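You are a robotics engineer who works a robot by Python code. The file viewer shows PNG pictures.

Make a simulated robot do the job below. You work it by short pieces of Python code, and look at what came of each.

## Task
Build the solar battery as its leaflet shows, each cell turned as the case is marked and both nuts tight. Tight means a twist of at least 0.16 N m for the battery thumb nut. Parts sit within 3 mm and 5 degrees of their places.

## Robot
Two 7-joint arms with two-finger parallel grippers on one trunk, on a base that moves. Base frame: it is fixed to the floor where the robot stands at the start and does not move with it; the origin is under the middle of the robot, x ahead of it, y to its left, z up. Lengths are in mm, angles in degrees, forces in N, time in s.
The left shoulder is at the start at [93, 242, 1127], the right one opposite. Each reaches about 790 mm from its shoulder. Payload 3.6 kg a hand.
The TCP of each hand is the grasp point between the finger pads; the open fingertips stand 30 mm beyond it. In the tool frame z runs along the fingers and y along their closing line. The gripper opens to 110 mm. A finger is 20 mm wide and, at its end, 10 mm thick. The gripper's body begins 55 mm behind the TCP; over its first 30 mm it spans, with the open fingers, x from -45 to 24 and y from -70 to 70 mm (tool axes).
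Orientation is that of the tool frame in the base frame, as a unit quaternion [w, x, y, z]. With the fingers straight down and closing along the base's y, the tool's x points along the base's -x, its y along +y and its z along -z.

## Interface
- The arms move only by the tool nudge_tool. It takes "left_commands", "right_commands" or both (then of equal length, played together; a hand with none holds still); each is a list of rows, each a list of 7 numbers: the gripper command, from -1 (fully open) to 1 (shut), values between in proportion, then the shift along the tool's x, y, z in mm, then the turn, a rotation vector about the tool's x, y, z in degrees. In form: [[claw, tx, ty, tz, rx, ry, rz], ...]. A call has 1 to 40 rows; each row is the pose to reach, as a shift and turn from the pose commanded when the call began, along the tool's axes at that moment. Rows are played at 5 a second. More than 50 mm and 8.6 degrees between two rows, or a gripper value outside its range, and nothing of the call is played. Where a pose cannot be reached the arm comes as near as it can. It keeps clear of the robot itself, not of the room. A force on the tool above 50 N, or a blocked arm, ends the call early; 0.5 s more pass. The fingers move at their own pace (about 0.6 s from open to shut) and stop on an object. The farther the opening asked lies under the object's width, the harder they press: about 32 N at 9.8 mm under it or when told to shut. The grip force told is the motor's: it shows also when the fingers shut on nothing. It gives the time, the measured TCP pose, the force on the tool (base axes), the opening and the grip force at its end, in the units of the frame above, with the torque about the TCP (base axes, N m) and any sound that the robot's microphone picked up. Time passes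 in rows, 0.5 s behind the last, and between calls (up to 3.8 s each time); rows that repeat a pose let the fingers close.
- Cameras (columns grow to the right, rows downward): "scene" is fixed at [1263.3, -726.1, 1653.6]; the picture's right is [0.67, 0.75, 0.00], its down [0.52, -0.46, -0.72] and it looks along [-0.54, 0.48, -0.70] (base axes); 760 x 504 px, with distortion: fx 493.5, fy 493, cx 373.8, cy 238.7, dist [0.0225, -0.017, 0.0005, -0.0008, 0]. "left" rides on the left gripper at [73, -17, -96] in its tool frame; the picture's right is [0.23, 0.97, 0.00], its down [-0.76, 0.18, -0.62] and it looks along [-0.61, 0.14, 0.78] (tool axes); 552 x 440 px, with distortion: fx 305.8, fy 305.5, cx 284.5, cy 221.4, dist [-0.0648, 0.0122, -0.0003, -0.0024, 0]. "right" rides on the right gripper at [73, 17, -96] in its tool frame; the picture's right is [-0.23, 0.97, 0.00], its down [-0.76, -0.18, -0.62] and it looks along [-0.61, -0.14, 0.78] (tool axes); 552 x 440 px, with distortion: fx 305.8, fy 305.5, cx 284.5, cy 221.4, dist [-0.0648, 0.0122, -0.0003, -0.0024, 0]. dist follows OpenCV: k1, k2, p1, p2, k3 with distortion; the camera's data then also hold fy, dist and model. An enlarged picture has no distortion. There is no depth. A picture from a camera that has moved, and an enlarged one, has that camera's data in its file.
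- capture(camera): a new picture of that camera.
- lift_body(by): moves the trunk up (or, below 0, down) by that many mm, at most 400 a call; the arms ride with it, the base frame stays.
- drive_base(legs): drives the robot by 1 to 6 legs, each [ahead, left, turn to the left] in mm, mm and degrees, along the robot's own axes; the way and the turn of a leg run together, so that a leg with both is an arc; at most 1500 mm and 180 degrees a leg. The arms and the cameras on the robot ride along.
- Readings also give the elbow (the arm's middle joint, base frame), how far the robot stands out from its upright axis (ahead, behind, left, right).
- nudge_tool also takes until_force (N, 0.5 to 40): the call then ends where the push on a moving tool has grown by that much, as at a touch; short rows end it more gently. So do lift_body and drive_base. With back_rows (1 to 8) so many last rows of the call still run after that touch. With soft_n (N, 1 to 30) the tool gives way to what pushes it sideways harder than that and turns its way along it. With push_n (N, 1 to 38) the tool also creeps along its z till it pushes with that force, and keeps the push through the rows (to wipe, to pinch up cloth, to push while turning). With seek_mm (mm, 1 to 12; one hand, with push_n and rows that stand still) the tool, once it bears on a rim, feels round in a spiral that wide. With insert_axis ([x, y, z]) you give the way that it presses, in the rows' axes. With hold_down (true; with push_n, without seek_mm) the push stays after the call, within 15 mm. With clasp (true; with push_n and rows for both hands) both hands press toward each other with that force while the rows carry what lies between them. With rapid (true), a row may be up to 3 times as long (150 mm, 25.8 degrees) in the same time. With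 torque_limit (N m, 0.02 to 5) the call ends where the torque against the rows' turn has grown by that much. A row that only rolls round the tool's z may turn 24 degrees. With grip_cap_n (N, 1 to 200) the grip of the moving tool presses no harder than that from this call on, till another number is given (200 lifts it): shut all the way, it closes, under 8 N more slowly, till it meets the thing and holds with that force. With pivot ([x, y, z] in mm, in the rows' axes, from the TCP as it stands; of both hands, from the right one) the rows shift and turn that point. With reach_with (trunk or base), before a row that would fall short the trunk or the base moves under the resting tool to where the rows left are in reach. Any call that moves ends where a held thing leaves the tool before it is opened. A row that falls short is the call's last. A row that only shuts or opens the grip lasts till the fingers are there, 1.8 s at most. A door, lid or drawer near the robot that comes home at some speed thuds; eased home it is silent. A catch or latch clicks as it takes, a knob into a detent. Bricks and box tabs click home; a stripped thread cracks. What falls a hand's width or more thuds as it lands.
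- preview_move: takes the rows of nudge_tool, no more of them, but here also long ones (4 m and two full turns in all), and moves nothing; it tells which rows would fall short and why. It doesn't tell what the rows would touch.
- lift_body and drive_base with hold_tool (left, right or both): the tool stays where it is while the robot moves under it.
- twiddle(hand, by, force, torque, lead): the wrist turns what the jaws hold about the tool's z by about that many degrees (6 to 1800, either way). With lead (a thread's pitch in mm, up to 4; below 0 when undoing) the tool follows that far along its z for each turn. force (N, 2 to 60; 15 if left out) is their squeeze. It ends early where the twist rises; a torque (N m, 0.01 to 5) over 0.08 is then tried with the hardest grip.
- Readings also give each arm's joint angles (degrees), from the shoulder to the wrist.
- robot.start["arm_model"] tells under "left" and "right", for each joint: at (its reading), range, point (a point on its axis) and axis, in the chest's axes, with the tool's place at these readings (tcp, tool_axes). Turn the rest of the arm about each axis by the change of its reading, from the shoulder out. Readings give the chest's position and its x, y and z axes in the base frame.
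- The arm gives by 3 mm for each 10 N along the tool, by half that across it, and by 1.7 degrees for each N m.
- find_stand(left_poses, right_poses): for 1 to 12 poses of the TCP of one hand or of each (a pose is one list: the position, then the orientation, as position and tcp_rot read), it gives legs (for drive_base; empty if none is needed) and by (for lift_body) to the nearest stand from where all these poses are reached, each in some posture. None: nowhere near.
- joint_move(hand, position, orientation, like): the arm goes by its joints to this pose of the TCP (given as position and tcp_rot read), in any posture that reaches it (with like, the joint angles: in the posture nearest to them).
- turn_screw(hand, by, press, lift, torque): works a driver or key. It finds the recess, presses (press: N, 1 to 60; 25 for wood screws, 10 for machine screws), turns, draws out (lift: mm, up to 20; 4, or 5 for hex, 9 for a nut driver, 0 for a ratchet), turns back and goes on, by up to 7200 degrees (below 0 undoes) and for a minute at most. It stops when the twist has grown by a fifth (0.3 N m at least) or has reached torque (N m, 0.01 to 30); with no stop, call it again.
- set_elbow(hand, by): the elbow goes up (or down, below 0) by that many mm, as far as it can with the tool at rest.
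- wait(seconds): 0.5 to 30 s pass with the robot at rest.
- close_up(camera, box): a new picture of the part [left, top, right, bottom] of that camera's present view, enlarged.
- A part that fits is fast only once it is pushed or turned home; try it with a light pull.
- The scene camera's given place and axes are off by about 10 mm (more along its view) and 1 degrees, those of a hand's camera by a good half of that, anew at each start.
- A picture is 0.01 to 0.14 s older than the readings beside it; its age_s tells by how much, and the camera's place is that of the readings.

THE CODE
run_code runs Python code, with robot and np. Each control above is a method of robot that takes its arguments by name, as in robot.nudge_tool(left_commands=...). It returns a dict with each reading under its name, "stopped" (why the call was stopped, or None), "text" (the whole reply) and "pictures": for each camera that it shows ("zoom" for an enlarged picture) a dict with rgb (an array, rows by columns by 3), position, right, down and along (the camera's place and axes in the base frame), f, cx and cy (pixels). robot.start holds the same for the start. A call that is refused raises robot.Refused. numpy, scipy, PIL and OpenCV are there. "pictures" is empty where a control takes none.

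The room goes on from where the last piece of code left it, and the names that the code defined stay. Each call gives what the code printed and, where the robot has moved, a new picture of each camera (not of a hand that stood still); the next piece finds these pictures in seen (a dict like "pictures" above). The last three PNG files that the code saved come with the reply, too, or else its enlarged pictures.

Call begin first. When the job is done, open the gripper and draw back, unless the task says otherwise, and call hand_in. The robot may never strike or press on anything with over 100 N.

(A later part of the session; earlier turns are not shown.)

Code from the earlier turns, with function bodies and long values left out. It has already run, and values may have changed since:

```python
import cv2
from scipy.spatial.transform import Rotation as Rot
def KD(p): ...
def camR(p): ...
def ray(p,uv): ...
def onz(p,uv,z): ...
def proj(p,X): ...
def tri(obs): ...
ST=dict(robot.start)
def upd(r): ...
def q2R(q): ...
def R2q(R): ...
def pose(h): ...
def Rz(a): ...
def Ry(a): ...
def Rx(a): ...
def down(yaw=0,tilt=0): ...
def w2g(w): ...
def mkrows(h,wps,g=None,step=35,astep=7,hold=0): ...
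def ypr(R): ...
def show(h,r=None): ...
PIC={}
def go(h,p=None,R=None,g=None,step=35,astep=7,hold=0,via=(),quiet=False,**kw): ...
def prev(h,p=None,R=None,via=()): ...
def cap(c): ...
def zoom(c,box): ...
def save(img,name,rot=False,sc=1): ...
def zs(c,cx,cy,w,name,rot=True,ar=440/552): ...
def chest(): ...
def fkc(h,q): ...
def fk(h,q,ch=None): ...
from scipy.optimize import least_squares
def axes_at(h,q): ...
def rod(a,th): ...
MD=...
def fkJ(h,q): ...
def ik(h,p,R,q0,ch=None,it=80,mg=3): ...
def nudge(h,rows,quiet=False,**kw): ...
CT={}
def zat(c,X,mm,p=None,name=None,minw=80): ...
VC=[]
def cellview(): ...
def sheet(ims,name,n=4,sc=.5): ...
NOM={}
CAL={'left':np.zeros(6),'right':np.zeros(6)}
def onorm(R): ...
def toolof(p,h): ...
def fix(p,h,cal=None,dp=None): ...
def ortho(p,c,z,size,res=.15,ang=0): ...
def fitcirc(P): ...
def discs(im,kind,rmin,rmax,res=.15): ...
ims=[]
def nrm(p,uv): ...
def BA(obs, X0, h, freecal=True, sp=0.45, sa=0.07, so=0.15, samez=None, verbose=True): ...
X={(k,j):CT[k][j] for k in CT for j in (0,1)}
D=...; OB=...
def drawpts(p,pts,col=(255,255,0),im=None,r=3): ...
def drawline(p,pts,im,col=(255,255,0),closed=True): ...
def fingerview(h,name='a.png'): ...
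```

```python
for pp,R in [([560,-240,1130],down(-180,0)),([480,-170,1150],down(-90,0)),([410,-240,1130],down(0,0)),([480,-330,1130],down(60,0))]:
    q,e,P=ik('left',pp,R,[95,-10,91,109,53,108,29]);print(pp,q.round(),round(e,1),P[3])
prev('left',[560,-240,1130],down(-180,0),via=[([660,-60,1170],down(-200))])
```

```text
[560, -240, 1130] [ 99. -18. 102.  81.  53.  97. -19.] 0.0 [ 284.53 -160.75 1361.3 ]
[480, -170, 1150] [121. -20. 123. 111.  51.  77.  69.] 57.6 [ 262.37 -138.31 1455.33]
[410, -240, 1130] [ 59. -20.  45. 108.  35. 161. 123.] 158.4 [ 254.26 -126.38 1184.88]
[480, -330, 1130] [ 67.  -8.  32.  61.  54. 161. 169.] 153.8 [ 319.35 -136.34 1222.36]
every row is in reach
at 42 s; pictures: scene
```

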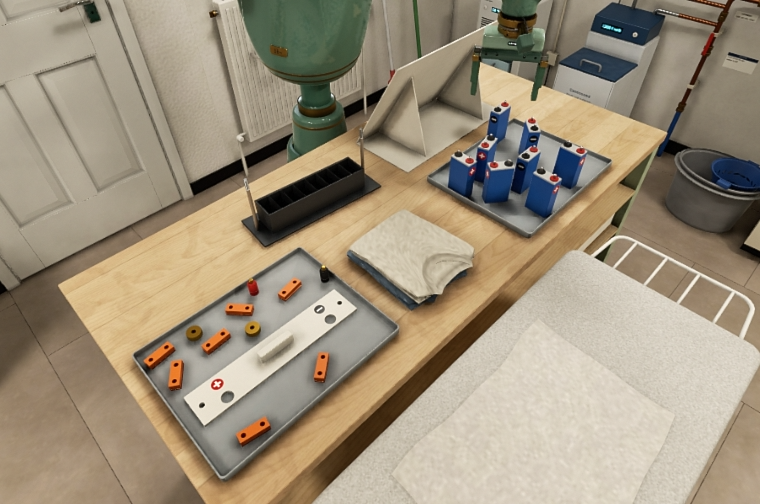

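```python
def ik2(h,p,R,q0,ch=None,mg=2,wq=.02):
    c,C=ch or chest();pc=C.T@(np.array(p,float)-c);Rc=C.T@R;rg=MD[h]['rg'];q0=np.clip(np.array(q0,float),rg[:,0]+mg+.1,rg[:,1]-mg-.1)
    def f(q):
        x,Rx_,P,J=fkJ(h,q);return np.r_[x-pc,200*Rot.from_matrix(Rx_@Rc.T).as_rotvec(),wq*(q-q0)]
    def jac(q): return np.vstack([fkJ(h,q)[3]*np.pi/180,wq*np.eye(7)])
    s=least_squares(f,q0,jac,bounds=(rg[:,0]+mg,rg[:,1]-mg),max_nfev=60)
    return s.x,float(np.linalg.norm(s.fun[:6])),fkJ(h,s.x)[2]@C.T+c
for nm,seed in (('in',[110,10,110,90,40,80,0]),('out',[60,70,-30,90,-70,100,0]),('out2',[60,70,-30,90,70,-100,0])):
    print(nm)
    for pp in ([700,200,1150],[683,137,990],[853,130,990],[835,262,990],[603,287,990],[478,-110,990],[478,-330,990],[478,-110,1100],[600,-50,1150]):
        q,e,P=ik2('left',pp,down(-90),seed);print(pp,q.round(),round(e,1),P[3].round())
```

```text
in
[700, 200, 1150] [114.  33.  95.  95.  48.  86.  12.] 0.0 [ 513.   -6. 1420.]
[683, 137, 990] [ 93.  29. 119.  93.  72.  72.  19.] 0.0 [ 503.  -42. 1320.]
[853, 130, 990] [ 61.  61. 116.  11.  69.  88.  60.] 10.4 [ 559.  139. 1254.]
[835, 262, 990] [ 43.  70. 135.  12.  69.  89.  46.] 5.0 [ 554.  206. 1254.]
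[603, 287, 990] [ 96.  47. 119. 107.  79.  70. -14.] 0.0 [ 550.   44. 1329.]
[478, -110, 990] [103. -21. 132. 114.  82.  60.  53.] 0.0 [ 261. -162. 1365.]
[478, -330, 990] [ 86. -20. 110.  59.  61.  80. 100.] 0.0 [ 270. -160. 1288.]
[478, -110, 1100] [124. -21. 133. 121.  61.  59.  61.] 0.0 [ 251. -132. 1469.]
[600, -50, 1150] [108.  -8. 103. 109.  52.  90.  38.] 0.0 [ 335. -144. 1407.]
out
[700, 200, 1150] [ 54. 126. -79.  95. -91.  80. 106.] 0.0 [ 473.  349. 1439.]
[683, 137, 990] [ 33. 107. -81.  93. -84.  48. 129.] 0.0 [ 538.  273. 1390.]
[853, 130, 990] [  48.   70.  -53.   11. -112.   87.   73.] 10.4 [ 559.  140. 1254.]
[835, 262, 990] [ 20.  79. -62.  11. -71.  84.  59.] 5.0 [ 553.  208. 1254.]
[603, 287, 990] [ 12. 119. -99. 107. -12.  13.  73.] 0.0 [ 520.  263. 1456.]
[478, -110, 990] [  14.   60.  -23.  114. -159.  116.  156.] 0.0 [ 524.  176. 1173.]
[478, -330, 990] [  61.   31.  -57.   59. -155.  108.  148.] 0.0 [ 465.  -42. 1200.]
[478, -110, 1100] [  34.   72.  -31.  121. -145.  123.  159.] 0.0 [ 557.  165. 1250.]
[600, -50, 1150] [  48.   94.  -47.  108. -121.  107.  143.] 0.0 [ 556.  236. 1349.]
out2
[700, 200, 1150] [ 73. 124. -83.  95. 129. -95. -19.] 0.0 [ 471.  371. 1387.]
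[683, 137, 990] [ 50. 107. -92.  93. 117. -54. -22.] 0.0 [ 533.  290. 1374.]
[853, 130, 990] [ 44.  69. -29.  11.  99. -90. -56.] 10.5 [ 559.  140. 1254.]
[835, 262, 990] [ 10.  76. -16.  11. 122. -88. -69.] 5.0 [ 553.  207. 1254.]
[603, 287, 990] [  85.  137. -120.  107.  102.  -65.  -30.] 0.0 [ 409.  423. 1347.]
[478, -110, 990] [ 35.  71. -52. 114.  97. -97.  50.] 0.0 [ 554.  163. 1237.]
[478, -330, 990] [  56.   27.  -43.   59.   87. -115.   37.] 0.0 [ 450.  -42. 1179.]
[478, -110, 1100] [  52.   77.  -53.  121.  118. -112.   60.] 0.0 [ 565.  166. 1285.]
[600, -50, 1150] [  45.   95.  -44.  109.  126. -106.   31.] 0.0 [ 556.  236. 1350.]
at 42 s; pictures: none, as the robot has not moved
```

```python
prev('right',[60,-420,1150],down(50,0))
prev('right',[120,-400,1200],down(60,-10))
```

```text
right hand would fall short: row 5, 6, 7, 8, 9, 10, 11, 12 (row 5: joint 2, 3 at its end (1 is at the shoulder); short by 19.0 mm and 4.0 degrees; another posture of the arm reaches the last pose; with reach_with the robot looks for a place from which the rows are in reach)
right hand would fall short: row 4, 5, 6, 7, 8, 9, 10, 11, 12, 13 (row 4: joint 2, 3 at its end (1 is at the shoulder); short by 15.0 mm and 3.0 degrees; another posture of the arm reaches the last pose; with reach_with the robot looks for a place from which the rows are in reach)
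at 42 s; pictures: scene
```

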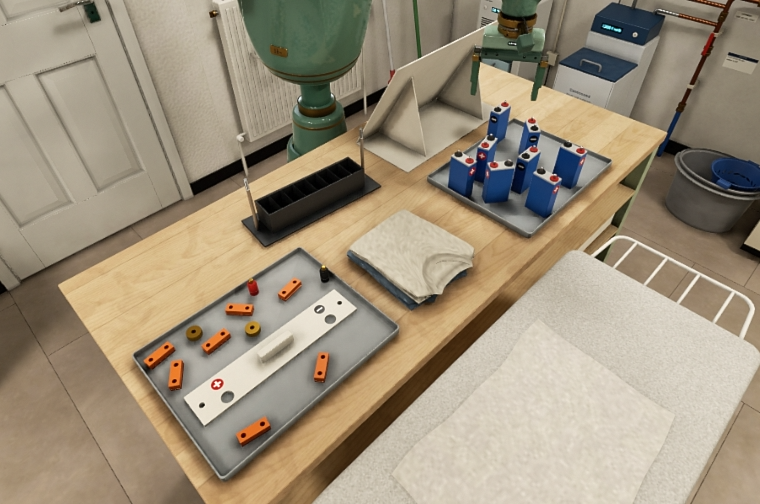

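```python
prev('right',[-220,-380,1200],down(50,0))
r=go('right',[-220,-380,1200],down(50,0))
p=cap('right');zr=zat('right',[280,60,60],600,p,'a.png')
```

```text
every row is in reach
right p [-221.2 -380.  1200.5] ypr [50.31  0.51 -0.01] F [0.5, -0.2, -0.3] T [0.03, -0.02, 0.03] w 110.4 gf 0.0 stop None
at 46 s; pictures: scene, right, a.png
```

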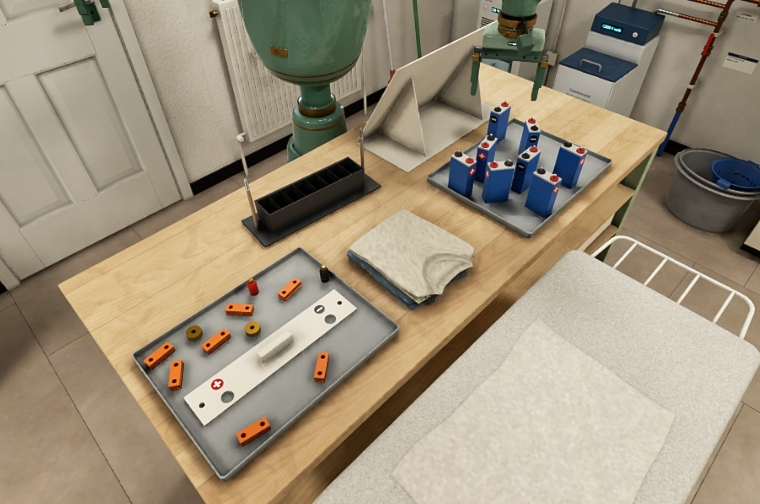

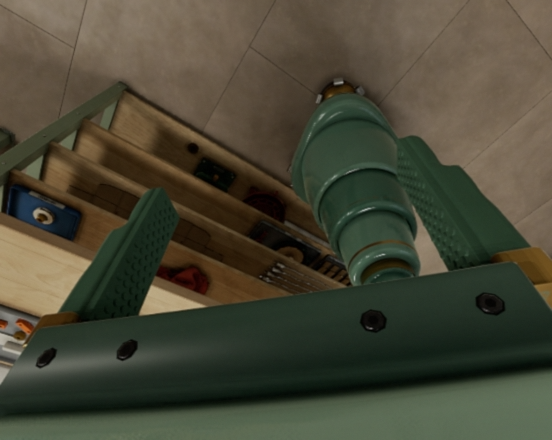

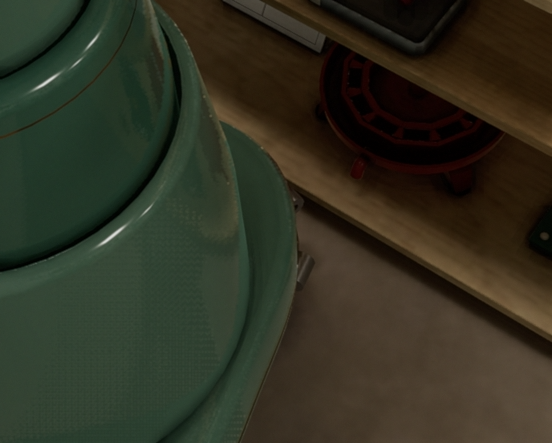

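```python
H_,W_=zr['rgb'].shape[:2]
for uv in [(300,188),(552,340)]:
    u=(W_-1-uv[0],H_-1-uv[1]);print([onz(zr,u,z) for z in (20,40,60,80)])
print('roller',onz(zr,(W_-305,H_-270),50))
p=PIC['right'];print(onz(p,(122,82),0))
for pp in ([853,130,990],[835,262,990]):
    r=robot.find_stand(left_poses=[pp+R2q(down(-90))]);print(pp,r['text'])
prev('left',[853,130,990],down(-90),via=[([800,130,1100],down(-90))])
```

```text
[array([345.39,  74.85,  20.  ]), array([335.61,  67.02,  40.  ]), array([325.83,  59.19,  60.  ]), array([316.06,  51.36,  80.  ])]
[array([ 357.89, -255.06,   20.  ]), array([ 347.92, -257.72,   40.  ]), array([ 337.94, -260.38,   60.  ]), array([ 327.97, -263.04,   80.  ])]
roller [252.31  -3.13  50.  ]
[ 363.48 -771.01    0.  ]
[853, 130, 990] legs: [[-75.0, 75.0, 0.0], [0.0, 0.0, -15.0]]
by: -100.0
[835, 262, 990] legs: [[-75.0, 75.0, 0.0], [0.0, 0.0, -15.0]]
by: -100.0
left hand would fall short: row 22 (row 22: the arm is stretched; short by 20.0 mm and 0.0 degrees; the last pose is in reach with the trunk moved by -50.0 mm; with reach_with the robot looks for a place from which the rows are in reach)
at 46 s; pictures: scene
```

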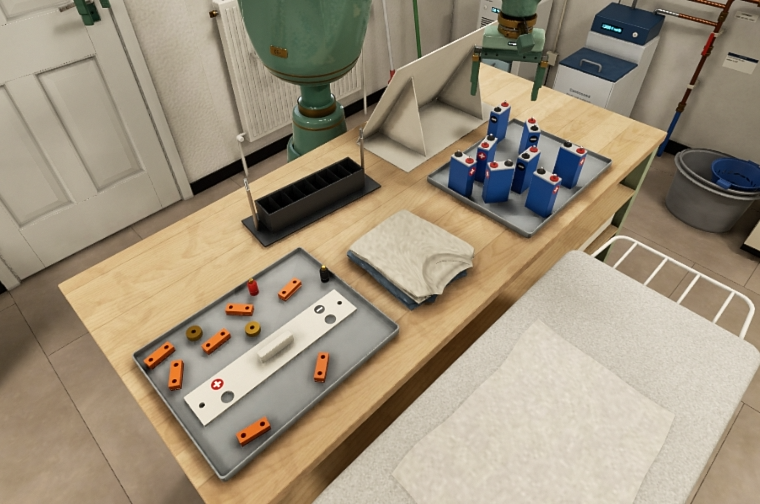

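```python
def drive_to(x,y,hd=None,**kw):
    x0,y0,h0=ST['robot x, y, heading'];d=Rz(-h0)@np.array([x-x0,y-y0,0]);legs=[[float(d[0]),float(d[1]),0.]]
    if hd is not None: legs.append([0.,0.,float(hd-h0)])
    r=upd(robot.drive_base(legs=legs,**kw));print(r['robot x, y, heading'],r['stopped'],[l for l in r['text'].split('\n') if ': [' not in l]);return r
r=drive_to(30,160,-80)
r=upd(robot.lift_body(by=-30));show('left');print(ST['chest position'],ST['left_elbow'])
prev('left',[853,130,990],down(-90),via=[([800,130,1100],down(-180))])
prev('left',[835,262,990],down(-90),via=[([800,130,1100],down(-180))])
prev('left',[478,-115,990],down(-90),via=[([600,-100,1100],down(-160)),([478,-115,1100],down(-90))])
```

```text
[27.4, 157.7, -80.2] None ['time_s: 48.7', 'left_gripper_width: 110.0', 'left_finger_force: 0.1', 'right_gripper_width: 110.4', 'right_finger_force: 0.1']
left p [ 730.5   36.7 1141.7] ypr [116.56   0.29  -0.18] F [0.1, -0.4, 1.1] T [0.01, -0.02, -0.04] w 110.0 gf 0.1 stop None
[31.2, 134.4, 1302.7] [480.9, -4.1, 1470.6]
every row is in reach
every row is in reach
every row is in reach
at 50 s; pictures: scene, right, left
```

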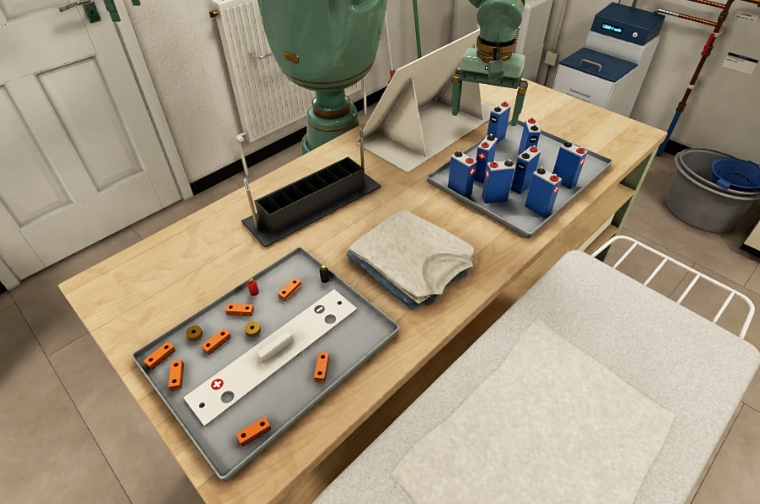

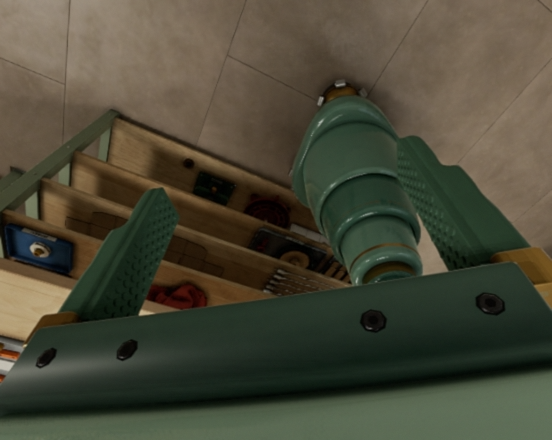

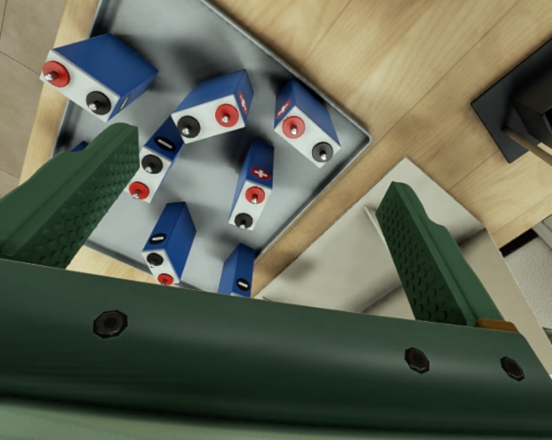

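```python
ZT=985.6
CT['E']=CT['E']+np.array([10,-3,ZT-988])
def meas_cell(c,zt=ZT,p=None,tol=7,name=None,h='left'):
    p=p or cap(h);z=zat(h,np.mean(c,0),110,fix(p,h))
    if z is None: return None
    zf=fix(z,h);im,bk=ortho(zf,np.mean(c,0),zt,85);out=[]
    for j,kind in enumerate(('red','black')):
        ds=[(np.linalg.norm(bk(x)[:2]-c[j][:2]),x,q) for x,q in discs(im,kind,8.7,11)]
        ds=[d for d in ds if d[0]<tol]
        if ds:
            _,x,q=min(ds,key=lambda d:d[0]);out.append(bk(x));cv2.circle(im,(int(x[0]),int(x[1])),int(x[2]),(255,255,0),1)
        else: out.append(np.full(3,np.nan))
    if name: save(im,name)
    return np.array(out)
p=cap('left')
for k in 'ECFG':
    m=meas_cell(CT[k],p=p,name='a.png' if k=='E' else None);print(k,(m-CT[k]).ravel())
    if k=='E' and not np.isnan(m).any(): CT['E']=m
VK=[]
def caseview(name=None):
    p=cap('left');pf=fix(p,'left');v=dict(p=p,z=[])
    for X_ in ([470,-75,1030],[470,-130,935],[474,-230,935],[478,-330,935],[480,-390,1030]):
        v['z'].append(zat('left',X_,150 if X_[2]<1000 else 70,pf))
    VK.append(v)
    if name: sheet([p]+[z for z in v['z'] if z is not None],name,3,.85)
    return v
r=go('left',[520,-230,1130],down(-178,0),via=[([640,-100,1140],down(-200))],hold=3);print(ST['left_joint angles'])
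v=caseview('b.png')
```

```text
E [1.6  2.13 0.    nan  nan  nan]
C [ 0.44  0.96 -0.06  0.59  0.63  0.1 ]
F [ 0.66  0.9  -0.02  0.85  0.81  0.02]
G [0.93 1.22 0.01 0.88 0.7  0.04]
left p [ 521.7 -232.2 1127.9] ypr [-178.05    0.11    0.  ] F [0.6, 0.2, -0.4] T [0.0, -0.03, 0.01] w 110.0 gf 0.1 stop None
[111.5, -18.0, 110.8, 91.3, 46.4, 89.5, -12.0]
at 53 s; pictures: scene, left, a.png, b.png
```

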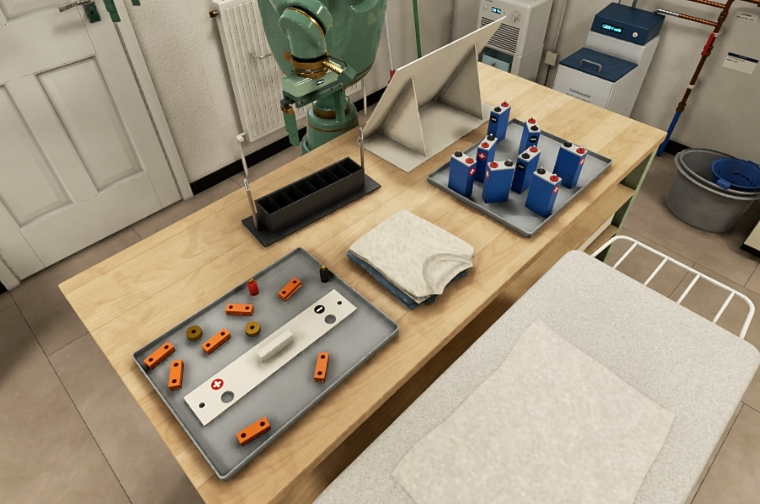

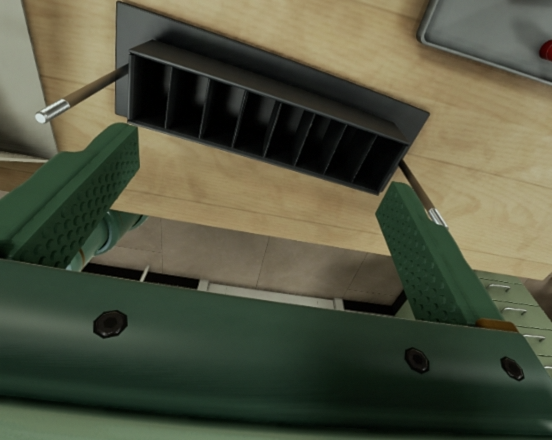

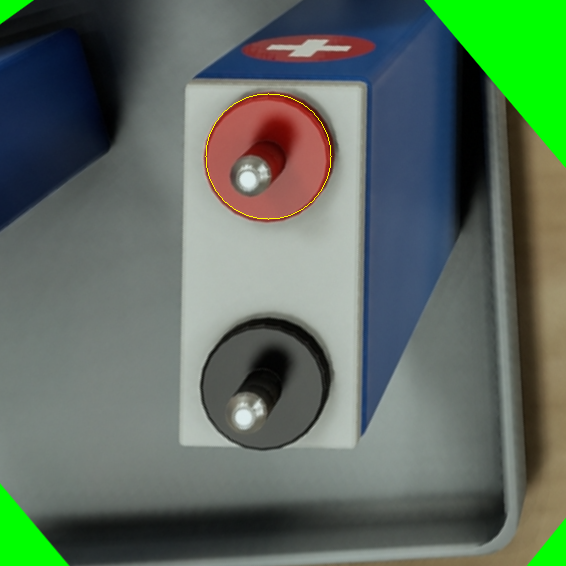

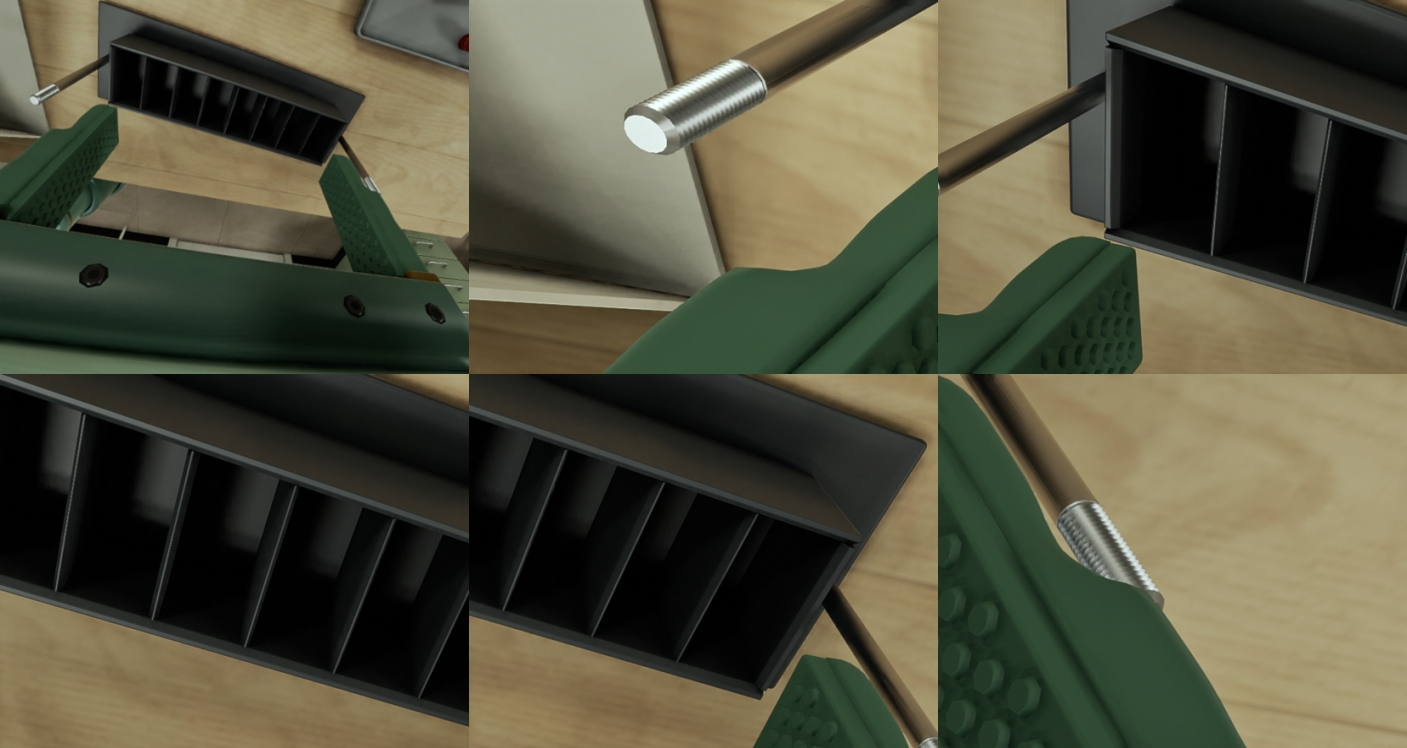

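```python
r=go('left',[490,-130,1130],down(-100,0),hold=3);print(ST['left_joint angles'],ST['left_elbow'])
v=caseview('a.png')
r=go('left',[480,-280,1110],down(-100,0),hold=3);print(ST['left_joint angles'],ST['left_elbow'])
v=caseview('b.png')
r=go('left',[440,-230,1130],down(-30,0),hold=3);print(ST['left_joint angles'],ST['left_elbow'])
v=caseview('c.png')
```

```text
left p [ 490.4 -129.3 1130.9] ypr [-99.98  -0.25  -0.06] F [0.5, -0.4, -1.3] T [0.01, 0.0, -0.02] w 110.0 gf 0.1 stop None
[120.0, -23.7, 114.7, 118.0, 51.0, 80.3, 51.4] [218.2, -129.4, 1421.6]
left p [ 479.4 -280.6 1110. ] ypr [-99.98   0.31  -0.19] F [0.7, 0.1, 0.1] T [-0.02, -0.02, -0.04] w 110.0 gf 0.1 stop None
[111.7, -21.1, 116.5, 84.6, 45.2, 86.7, 78.3] [236.5, -146.5, 1374.1]
left p [ 440.5 -229.7 1129.3] ypr [-30.02  -0.36  -0.02] F [1.0, 0.4, 0.6] T [-0.01, 0.0, 0.0] w 110.0 gf 0.1 stop None
[129.7, -23.7, 133.7, 103.0, 40.6, 70.1, 152.7] [212.5, -109.9, 1451.7]
at 61 s; pictures: scene, left, a.png, b.png, c.png
```

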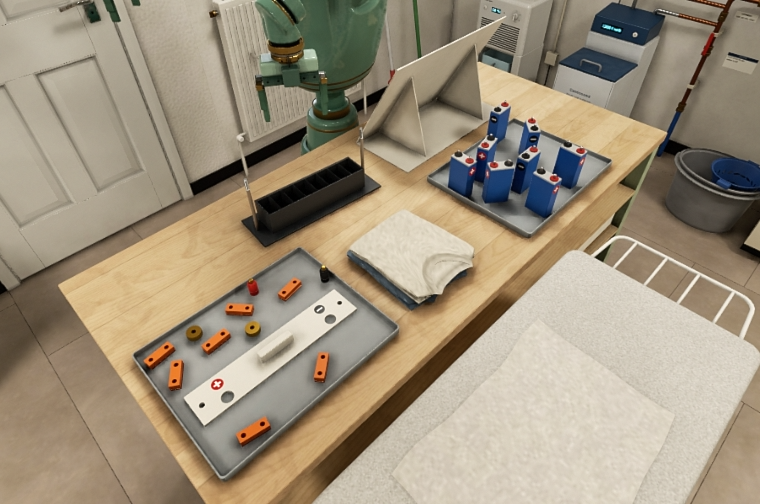

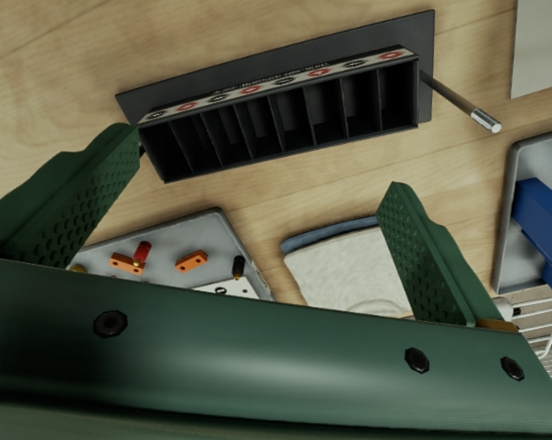

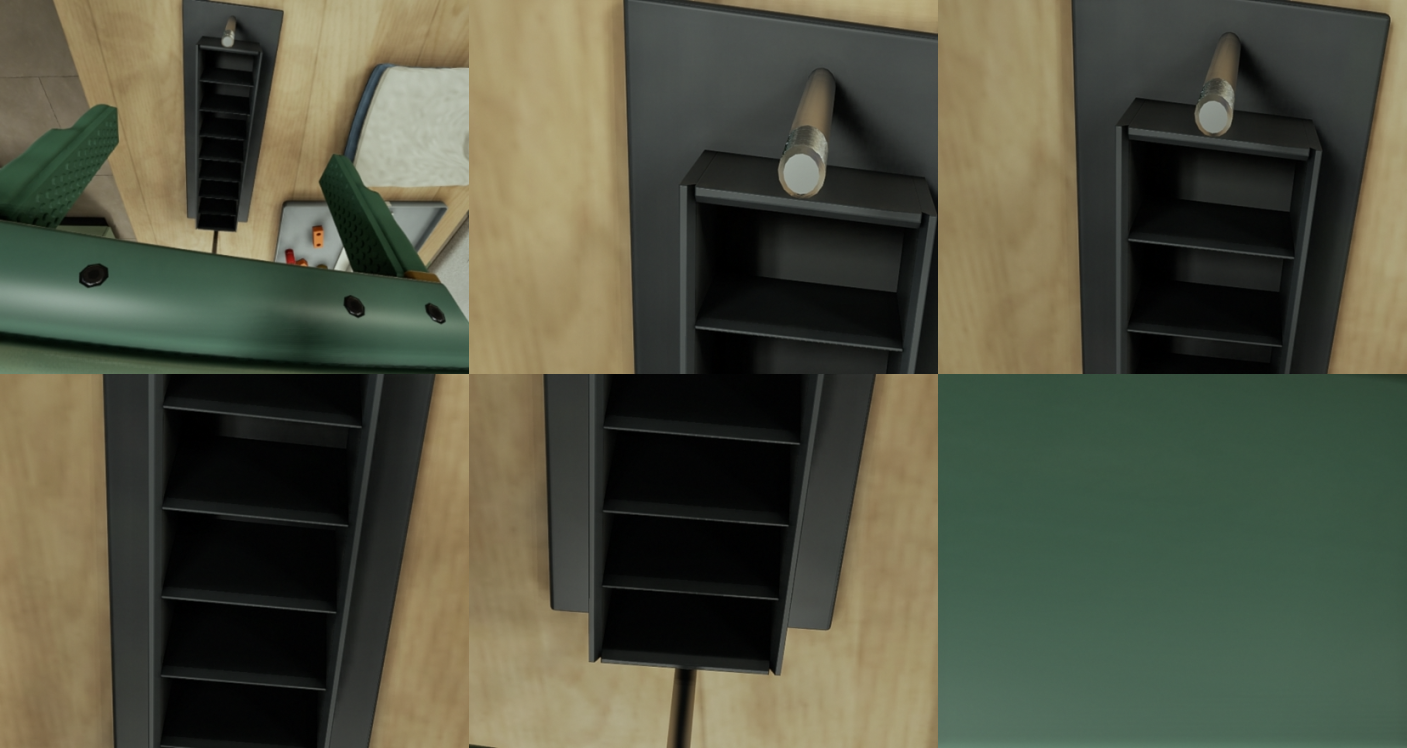

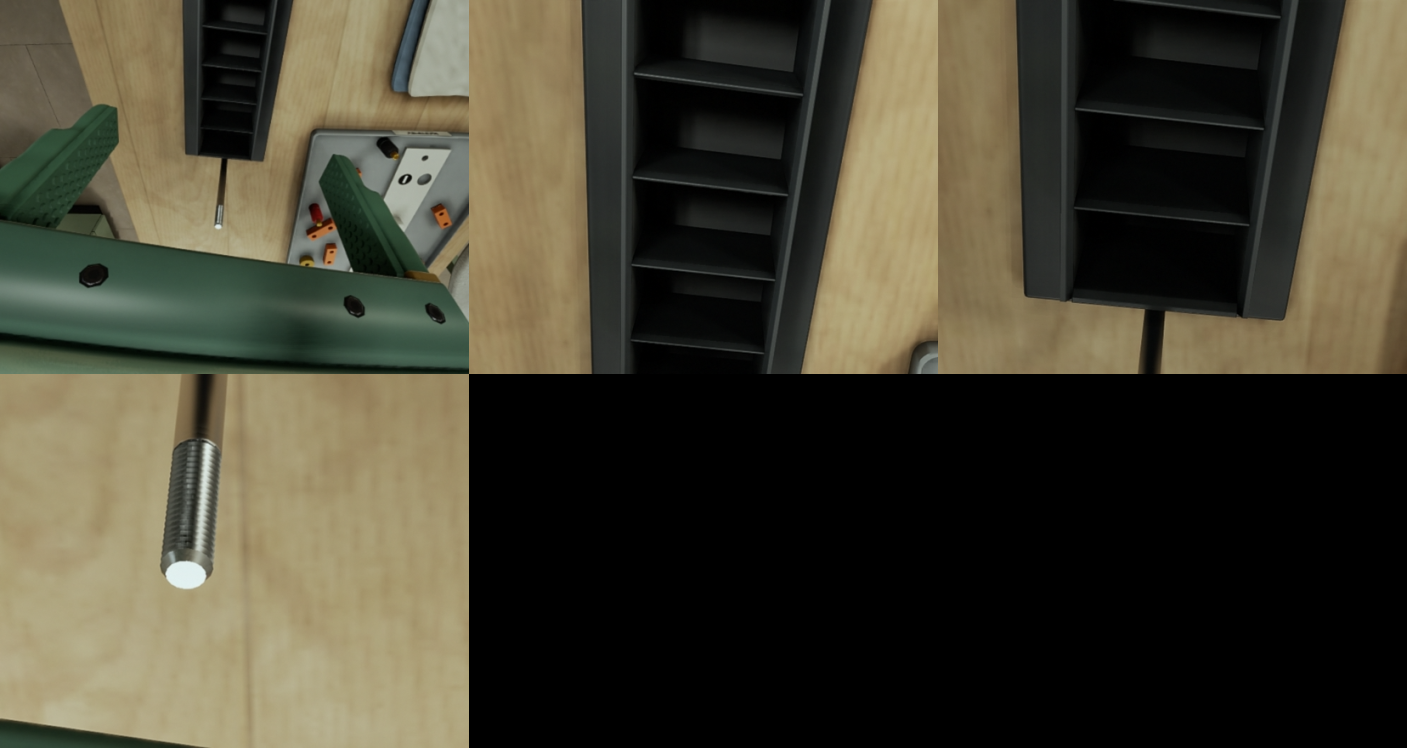

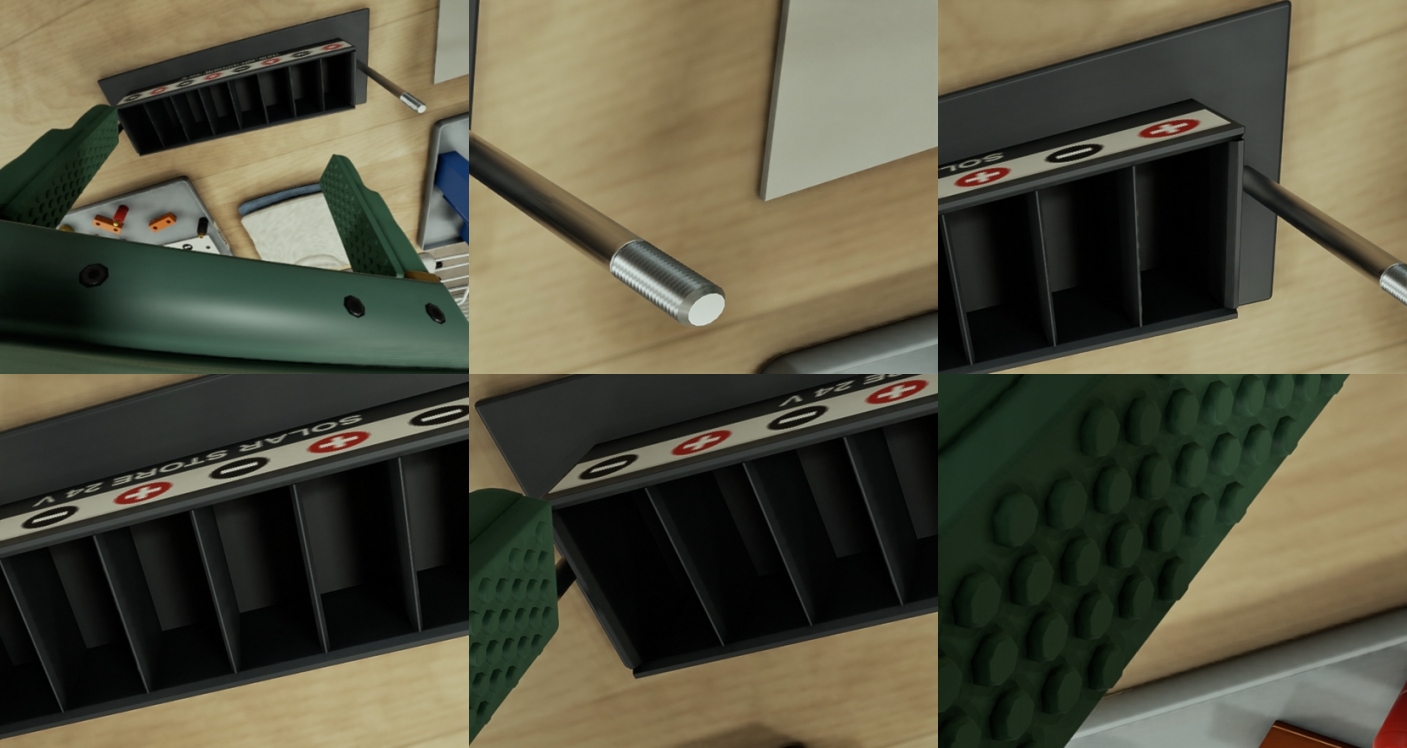

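```python
def sh2uv(z,x,y,sc=.85):
    tw,th=int(552*sc),int(440*sc);H,W=z['rgb'].shape[:2]
    return ((x%tw+.5)*W/tw-.5,(y%th+.5)*H/th-.5)
def ob(i,j,x,y):
    z=VK[i]['z'][j];return fix(z,'left'),sh2uv(z,x,y)
R1,e=tri([ob(0,0,645,134),ob(1,0,802,174),ob(3,0,707,309)]);print('rod1',R1,e)
z=VK[2]['z'][4];R2=onz(*ob(2,4,186,574.5),R1[2]);print('rod2',R2,np.linalg.norm(R2-R1))
print('div1 front',tri([ob(1,1,1129,240),ob(3,1,1134,166),ob(0,1,1213,255)]))
print('div1 back',tri([ob(1,1,1294,257),ob(3,1,1141,326),ob(0,1,1226,85)]))
print('plate',tri([ob(1,0,626,0),ob(3,1,1290,2)]),tri([ob(0,3,926,442),ob(2,3,1284,319)]))
```

```text
rod1 [ 485.42  -90.68 1034.69] [0.57, 0.29, 0.79]
rod2 [ 472.63 -387.51 1034.69] 297.1066932789879
div1 front (array([ 455.18, -142.91,  944.66]), [0.37, 1.21, 0.9])
div1 back (array([ 510.93, -145.07,  944.69]), [0.31, 0.82, 0.57])
plate (array([432.54, -74.85, 894.66]), [0.75, 0.75]) (array([ 525.97, -403.25,  892.14]), [0.12, 0.12])
at 61 s; pictures: none, as the robot has not moved
```

```python
KC=(R1+R2)/2;KA=np.degrees(np.arctan2(-(R1-R2)[0],(R1-R2)[1]));print(KC,KA)
def K2W(a,b,z): return np.array([KC[0],KC[1],0])+Rz(KA)@np.array([a,b,0])+[0,0,z]
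def mosaic(zl,h,c,z,size,res,ang=0):
    out=None
    for zz in zl:
        if zz is None: continue
        im,bk=ortho(fix(zz,h),c,z,size,res,ang)
        if out is None: out=im
        else:
            m=(out[...,1].astype(int)-out[...,0]>60)&(out[...,1]>100);m=cv2.dilate(m.astype(np.uint8),np.ones((3,3)))>0;m&=~((im[...,1]==255)&(im[...,0]==0));out[m]=im[m]
    return out,bk
ims=[]
for v in VK:
    im,bk=mosaic(v['z'][1:4],'left',KC,945,(280,80),.2,KA)
    im=(255*(im/255.)**.55).astype(np.uint8)
    for i in range(-4,5):
        u=int(round(699.5+i*31/.2));cv2.line(im,(u,0),(u,40),(255,0,0),1);cv2.line(im,(u,190),(u,210),(255,0,0),1)
    for w in(-30,0,30):
        for u in (0,620,1340): cv2.line(im,(u,int(200+w/.2)),(u+60,int(200+w/.2)),(255,0,0),1)
    ims.append(im)
save(np.vstack(ims[:2]),'a.png');save(np.vstack(ims[2:]),'b.png')
```

```text
[ 479.03 -239.1  1034.69] -2.466504492288057
at 61 s; pictures: a.png, b.png
```

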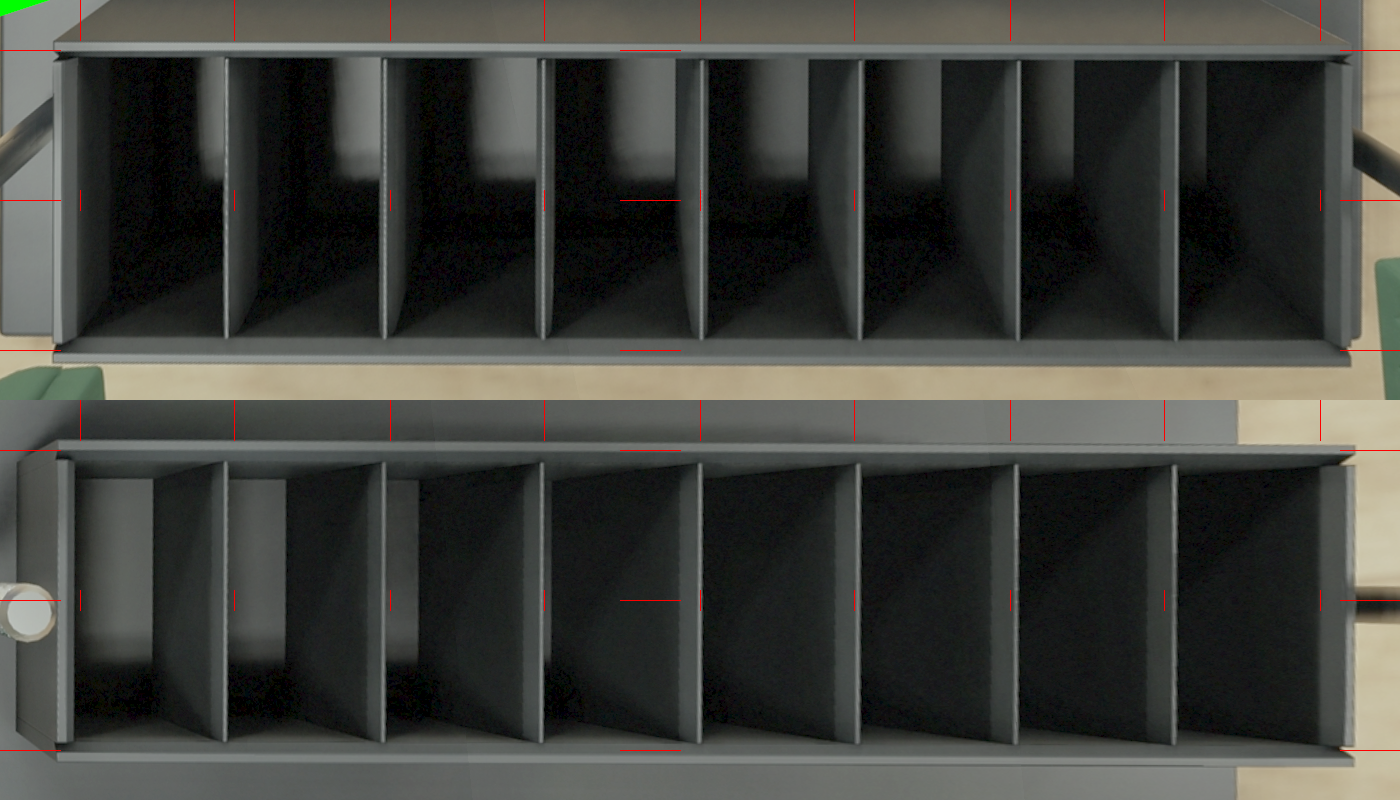

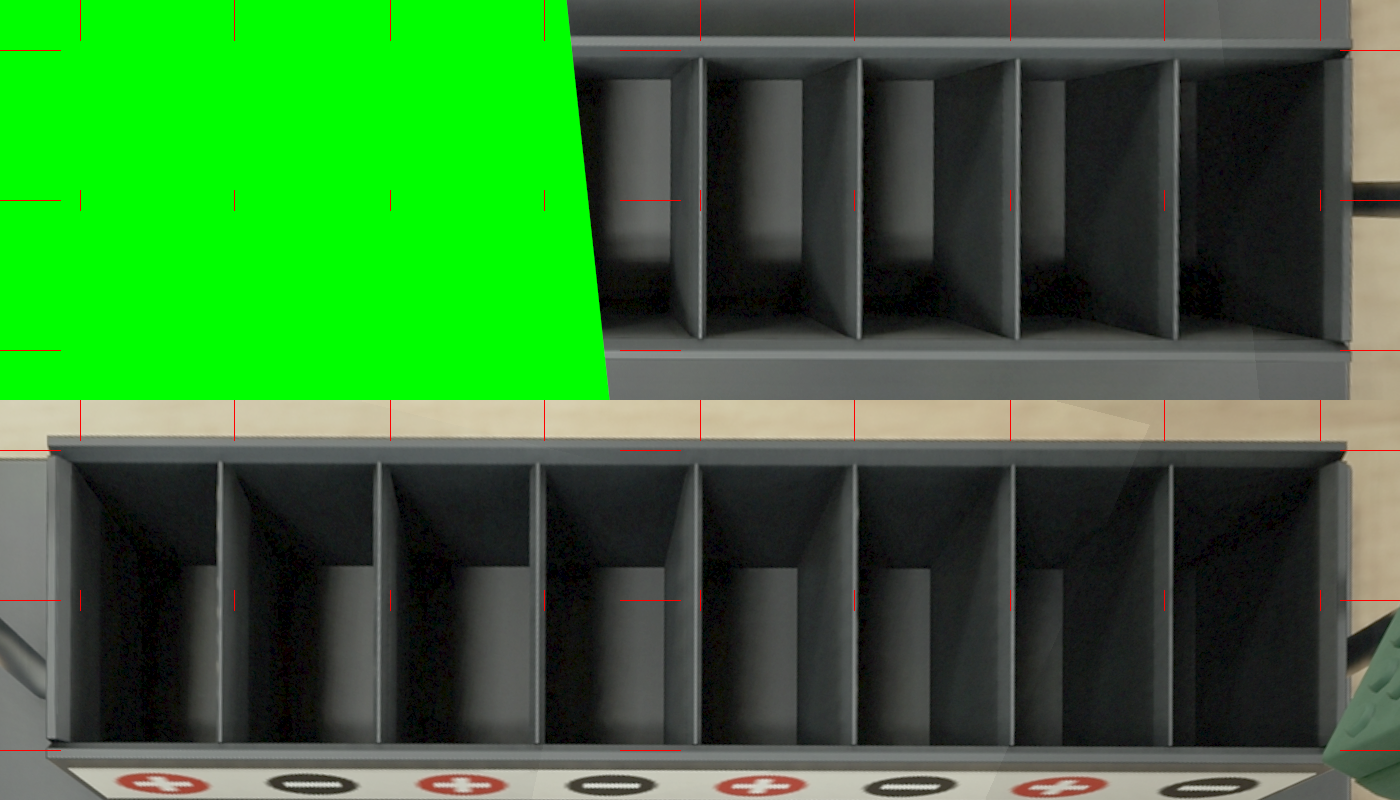

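```python
KA=-2.65;KC=np.array([479.0,-239.1,0]);PITCH=31.65
def slot(i): return K2W(0,(4.5-i)*PITCH,0)[:2]
def ang(v): return float(np.degrees(np.arctan2(v[1],v[0])))
def wrap(a): return (a+180)%360-180
def yawnow(h): 
    y=ypr(pose(h)[1])[0];return y
def goy(h,pts,g=None,step=40,astep=8,hold=2,y0=None,**kw):
    # waypoints (position, yaw) with the fingers down; yaw is unwrapped
    ya=YAW[h];ya+=wrap(yawnow(h)-ya);wps=[];pa=pose(h)[0]
    for pb,yb in pts:
        pb=np.array(pb,float);yb=ya if yb is None else yb;n=int(np.ceil(max(abs(yb-ya),1)/90))
        for i in range(1,n+1): wps.append((pa+(pb-pa)*i/n,down(ya+(yb-ya)*i/n)))
        pa,ya=pb,yb
    rows=mkrows(h,wps,g,step,astep,hold);assert len(rows)<=40,len(rows)
    r=nudge(h,rows,**kw);YAW[h]=ya;return r
YAW={'left':-30.,'right':50.}
def cellyaw(k,odd):
    a=ang(CT[k][0]-CT[k][1])+(90 if odd else -90);return (a+270)%360-270
for k,o in zip('ABDFCEGH',[1,1,1,1,0,0,0,0]): print(k,cellyaw(k,o))
c=CT['B'].mean(0)
r=goy('left',[([640,-100,1130],-70),([c[0],c[1]-100,1130],-120),([c[0],c[1],1075],cellyaw('B',1))],g=w2g(70));print(ST['left_joint angles'],ST['left_elbow'])
m=meas_cell(CT['B'],name='a.png');print(m-CT['B'])
```

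```text
A -174.18019676603092
B -133.47158505290497
D -175.67590594103746
F -33.96804273716634
C -163.490914713111
E -90.02763208184263
G -91.85431074458381
H -90.61644251675932
left p [ 709.3  275.7 1074.6] ypr [-133.48   -0.38   -0.29] F [0.1, 0.2, 0.1] T [0.01, -0.02, 0.0] w 70.2 gf 0.0 stop None
[156.8, 51.7, 85.4, 93.2, 30.0, 54.4, -15.1] [545.3, 125.0, 1448.1]
[[-0.37 -0.21 -0.01]
 [-0.13 -0.21  0.06]]
at 65 s; pictures: scene, left, a.png
```

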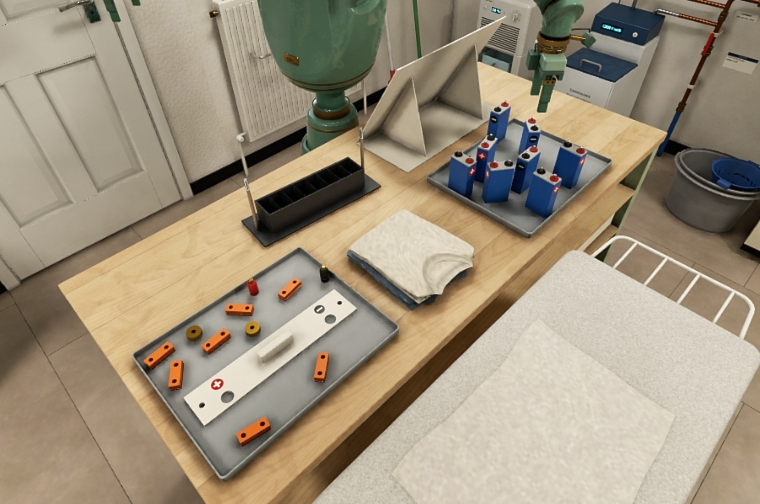

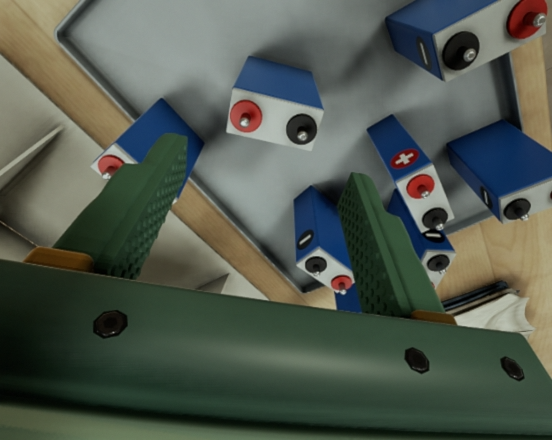

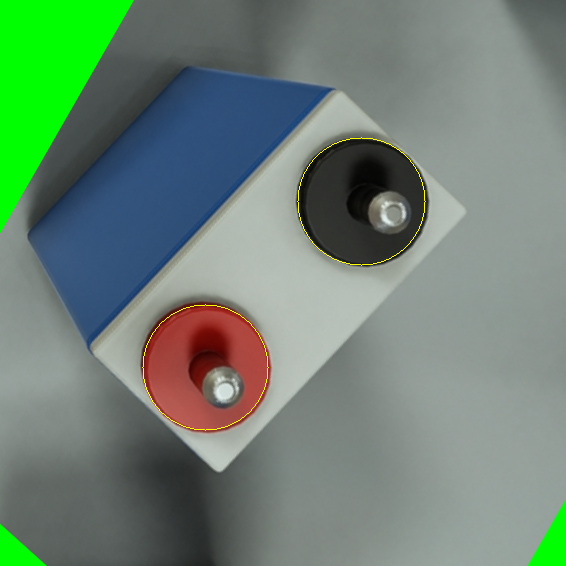

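```python
c=m.mean(0);yw=cellyaw('B',1)
r=go('left',[c[0],c[1],1025],down(yw),hold=1)
r=go('left',[c[0],c[1],990],down(yw),step=10,hold=2,until_force=6)
def intool(p,h,X):
    T,R=toolof(p,h);return (np.atleast_2d(X)-T)@R
p=cap('left');m2=meas_cell(CT['B'],p=p,name='a.png');print(m2-CT['B'],intool(p,'left',m2))
```

```text
left p [ 710.2  276.7 1023.8] ypr [-133.48    0.17    0.2 ] F [-0.2, -0.2, 0.2] T [0.0, 0.0, 0.02] w 70.2 gf 0.1 stop None
left p [711.  275.4 990.3] ypr [-133.48    0.32    0.14] F [0.0, 0.0, -0.1] T [0.01, -0.04, 0.0] w 70.2 gf 0.1 stop None
[[-0.01  0.69 -0.01]
 [ 0.24  0.89  0.06]] [[ -0.61 -17.09   6.27]
 [ -0.27  16.92   6.35]]
at 68 s; pictures: scene, left, a.png
```

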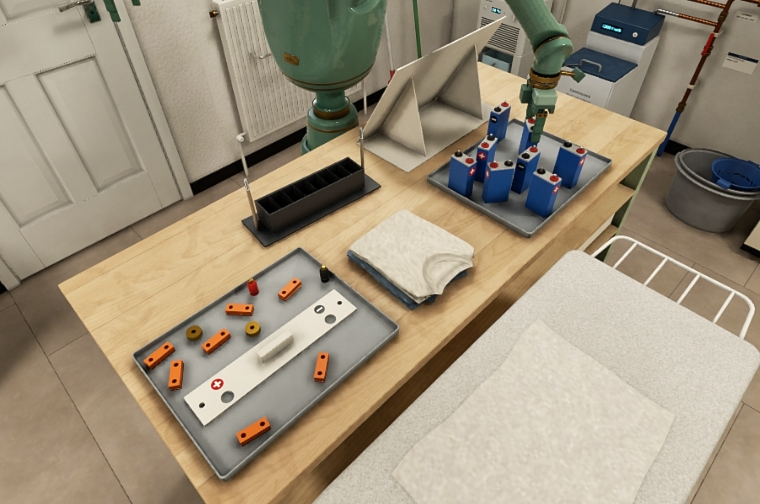

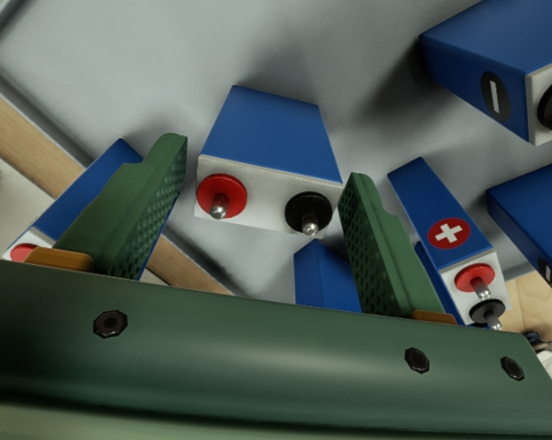

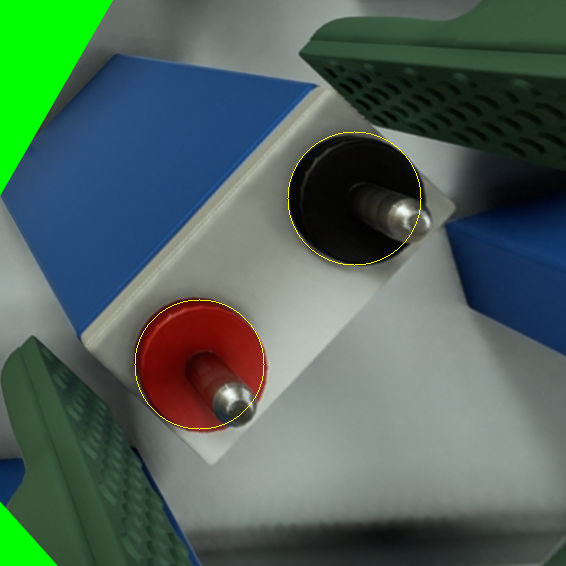

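```python
def grip(h,g,n=3,**kw): return nudge(h,[[g,0,0,0,0,0,0]]*n,**kw)
def rel(h,d=(0,0,0),dyaw=0,g=None,step=30,hold=2,**kw):
    p,R=pose(h);return go(h,p+np.array(d,float),Rz(dyaw)@R,g=g,step=step,hold=hold,**kw)
p=cap('left');zb0=zat('left',[c[0],c[1],950],130,fix(p,'left'))
r=grip('left',1.0)
r=rel('left',[0,0,20],step=10)
r=rel('left',[0,0,120],hold=4)
p=cap('left');zb1=zs('left',272,160,200,'a.png',False)
```

```text
left p [710.9 275.2 990.7] ypr [-133.33    0.2    -0.17] F [0.6, -0.5, 2.1] T [0.1, 0.05, -0.03] w 55.6 gf 31.8 stop None
left p [ 710.3  276.8 1012. ] ypr [-133.33    0.15   -0.06] F [0.1, -0.8, -4.6] T [0.04, -0.01, 0.0] w 55.6 gf 32.3 stop None
left p [ 711.8  276.  1131.8] ypr [-133.33    0.26   -0.01] F [0.5, 0.6, -2.4] T [0.02, -0.02, 0.04] w 55.6 gf 31.9 stop None
at 72 s; pictures: scene, left, a.png
```

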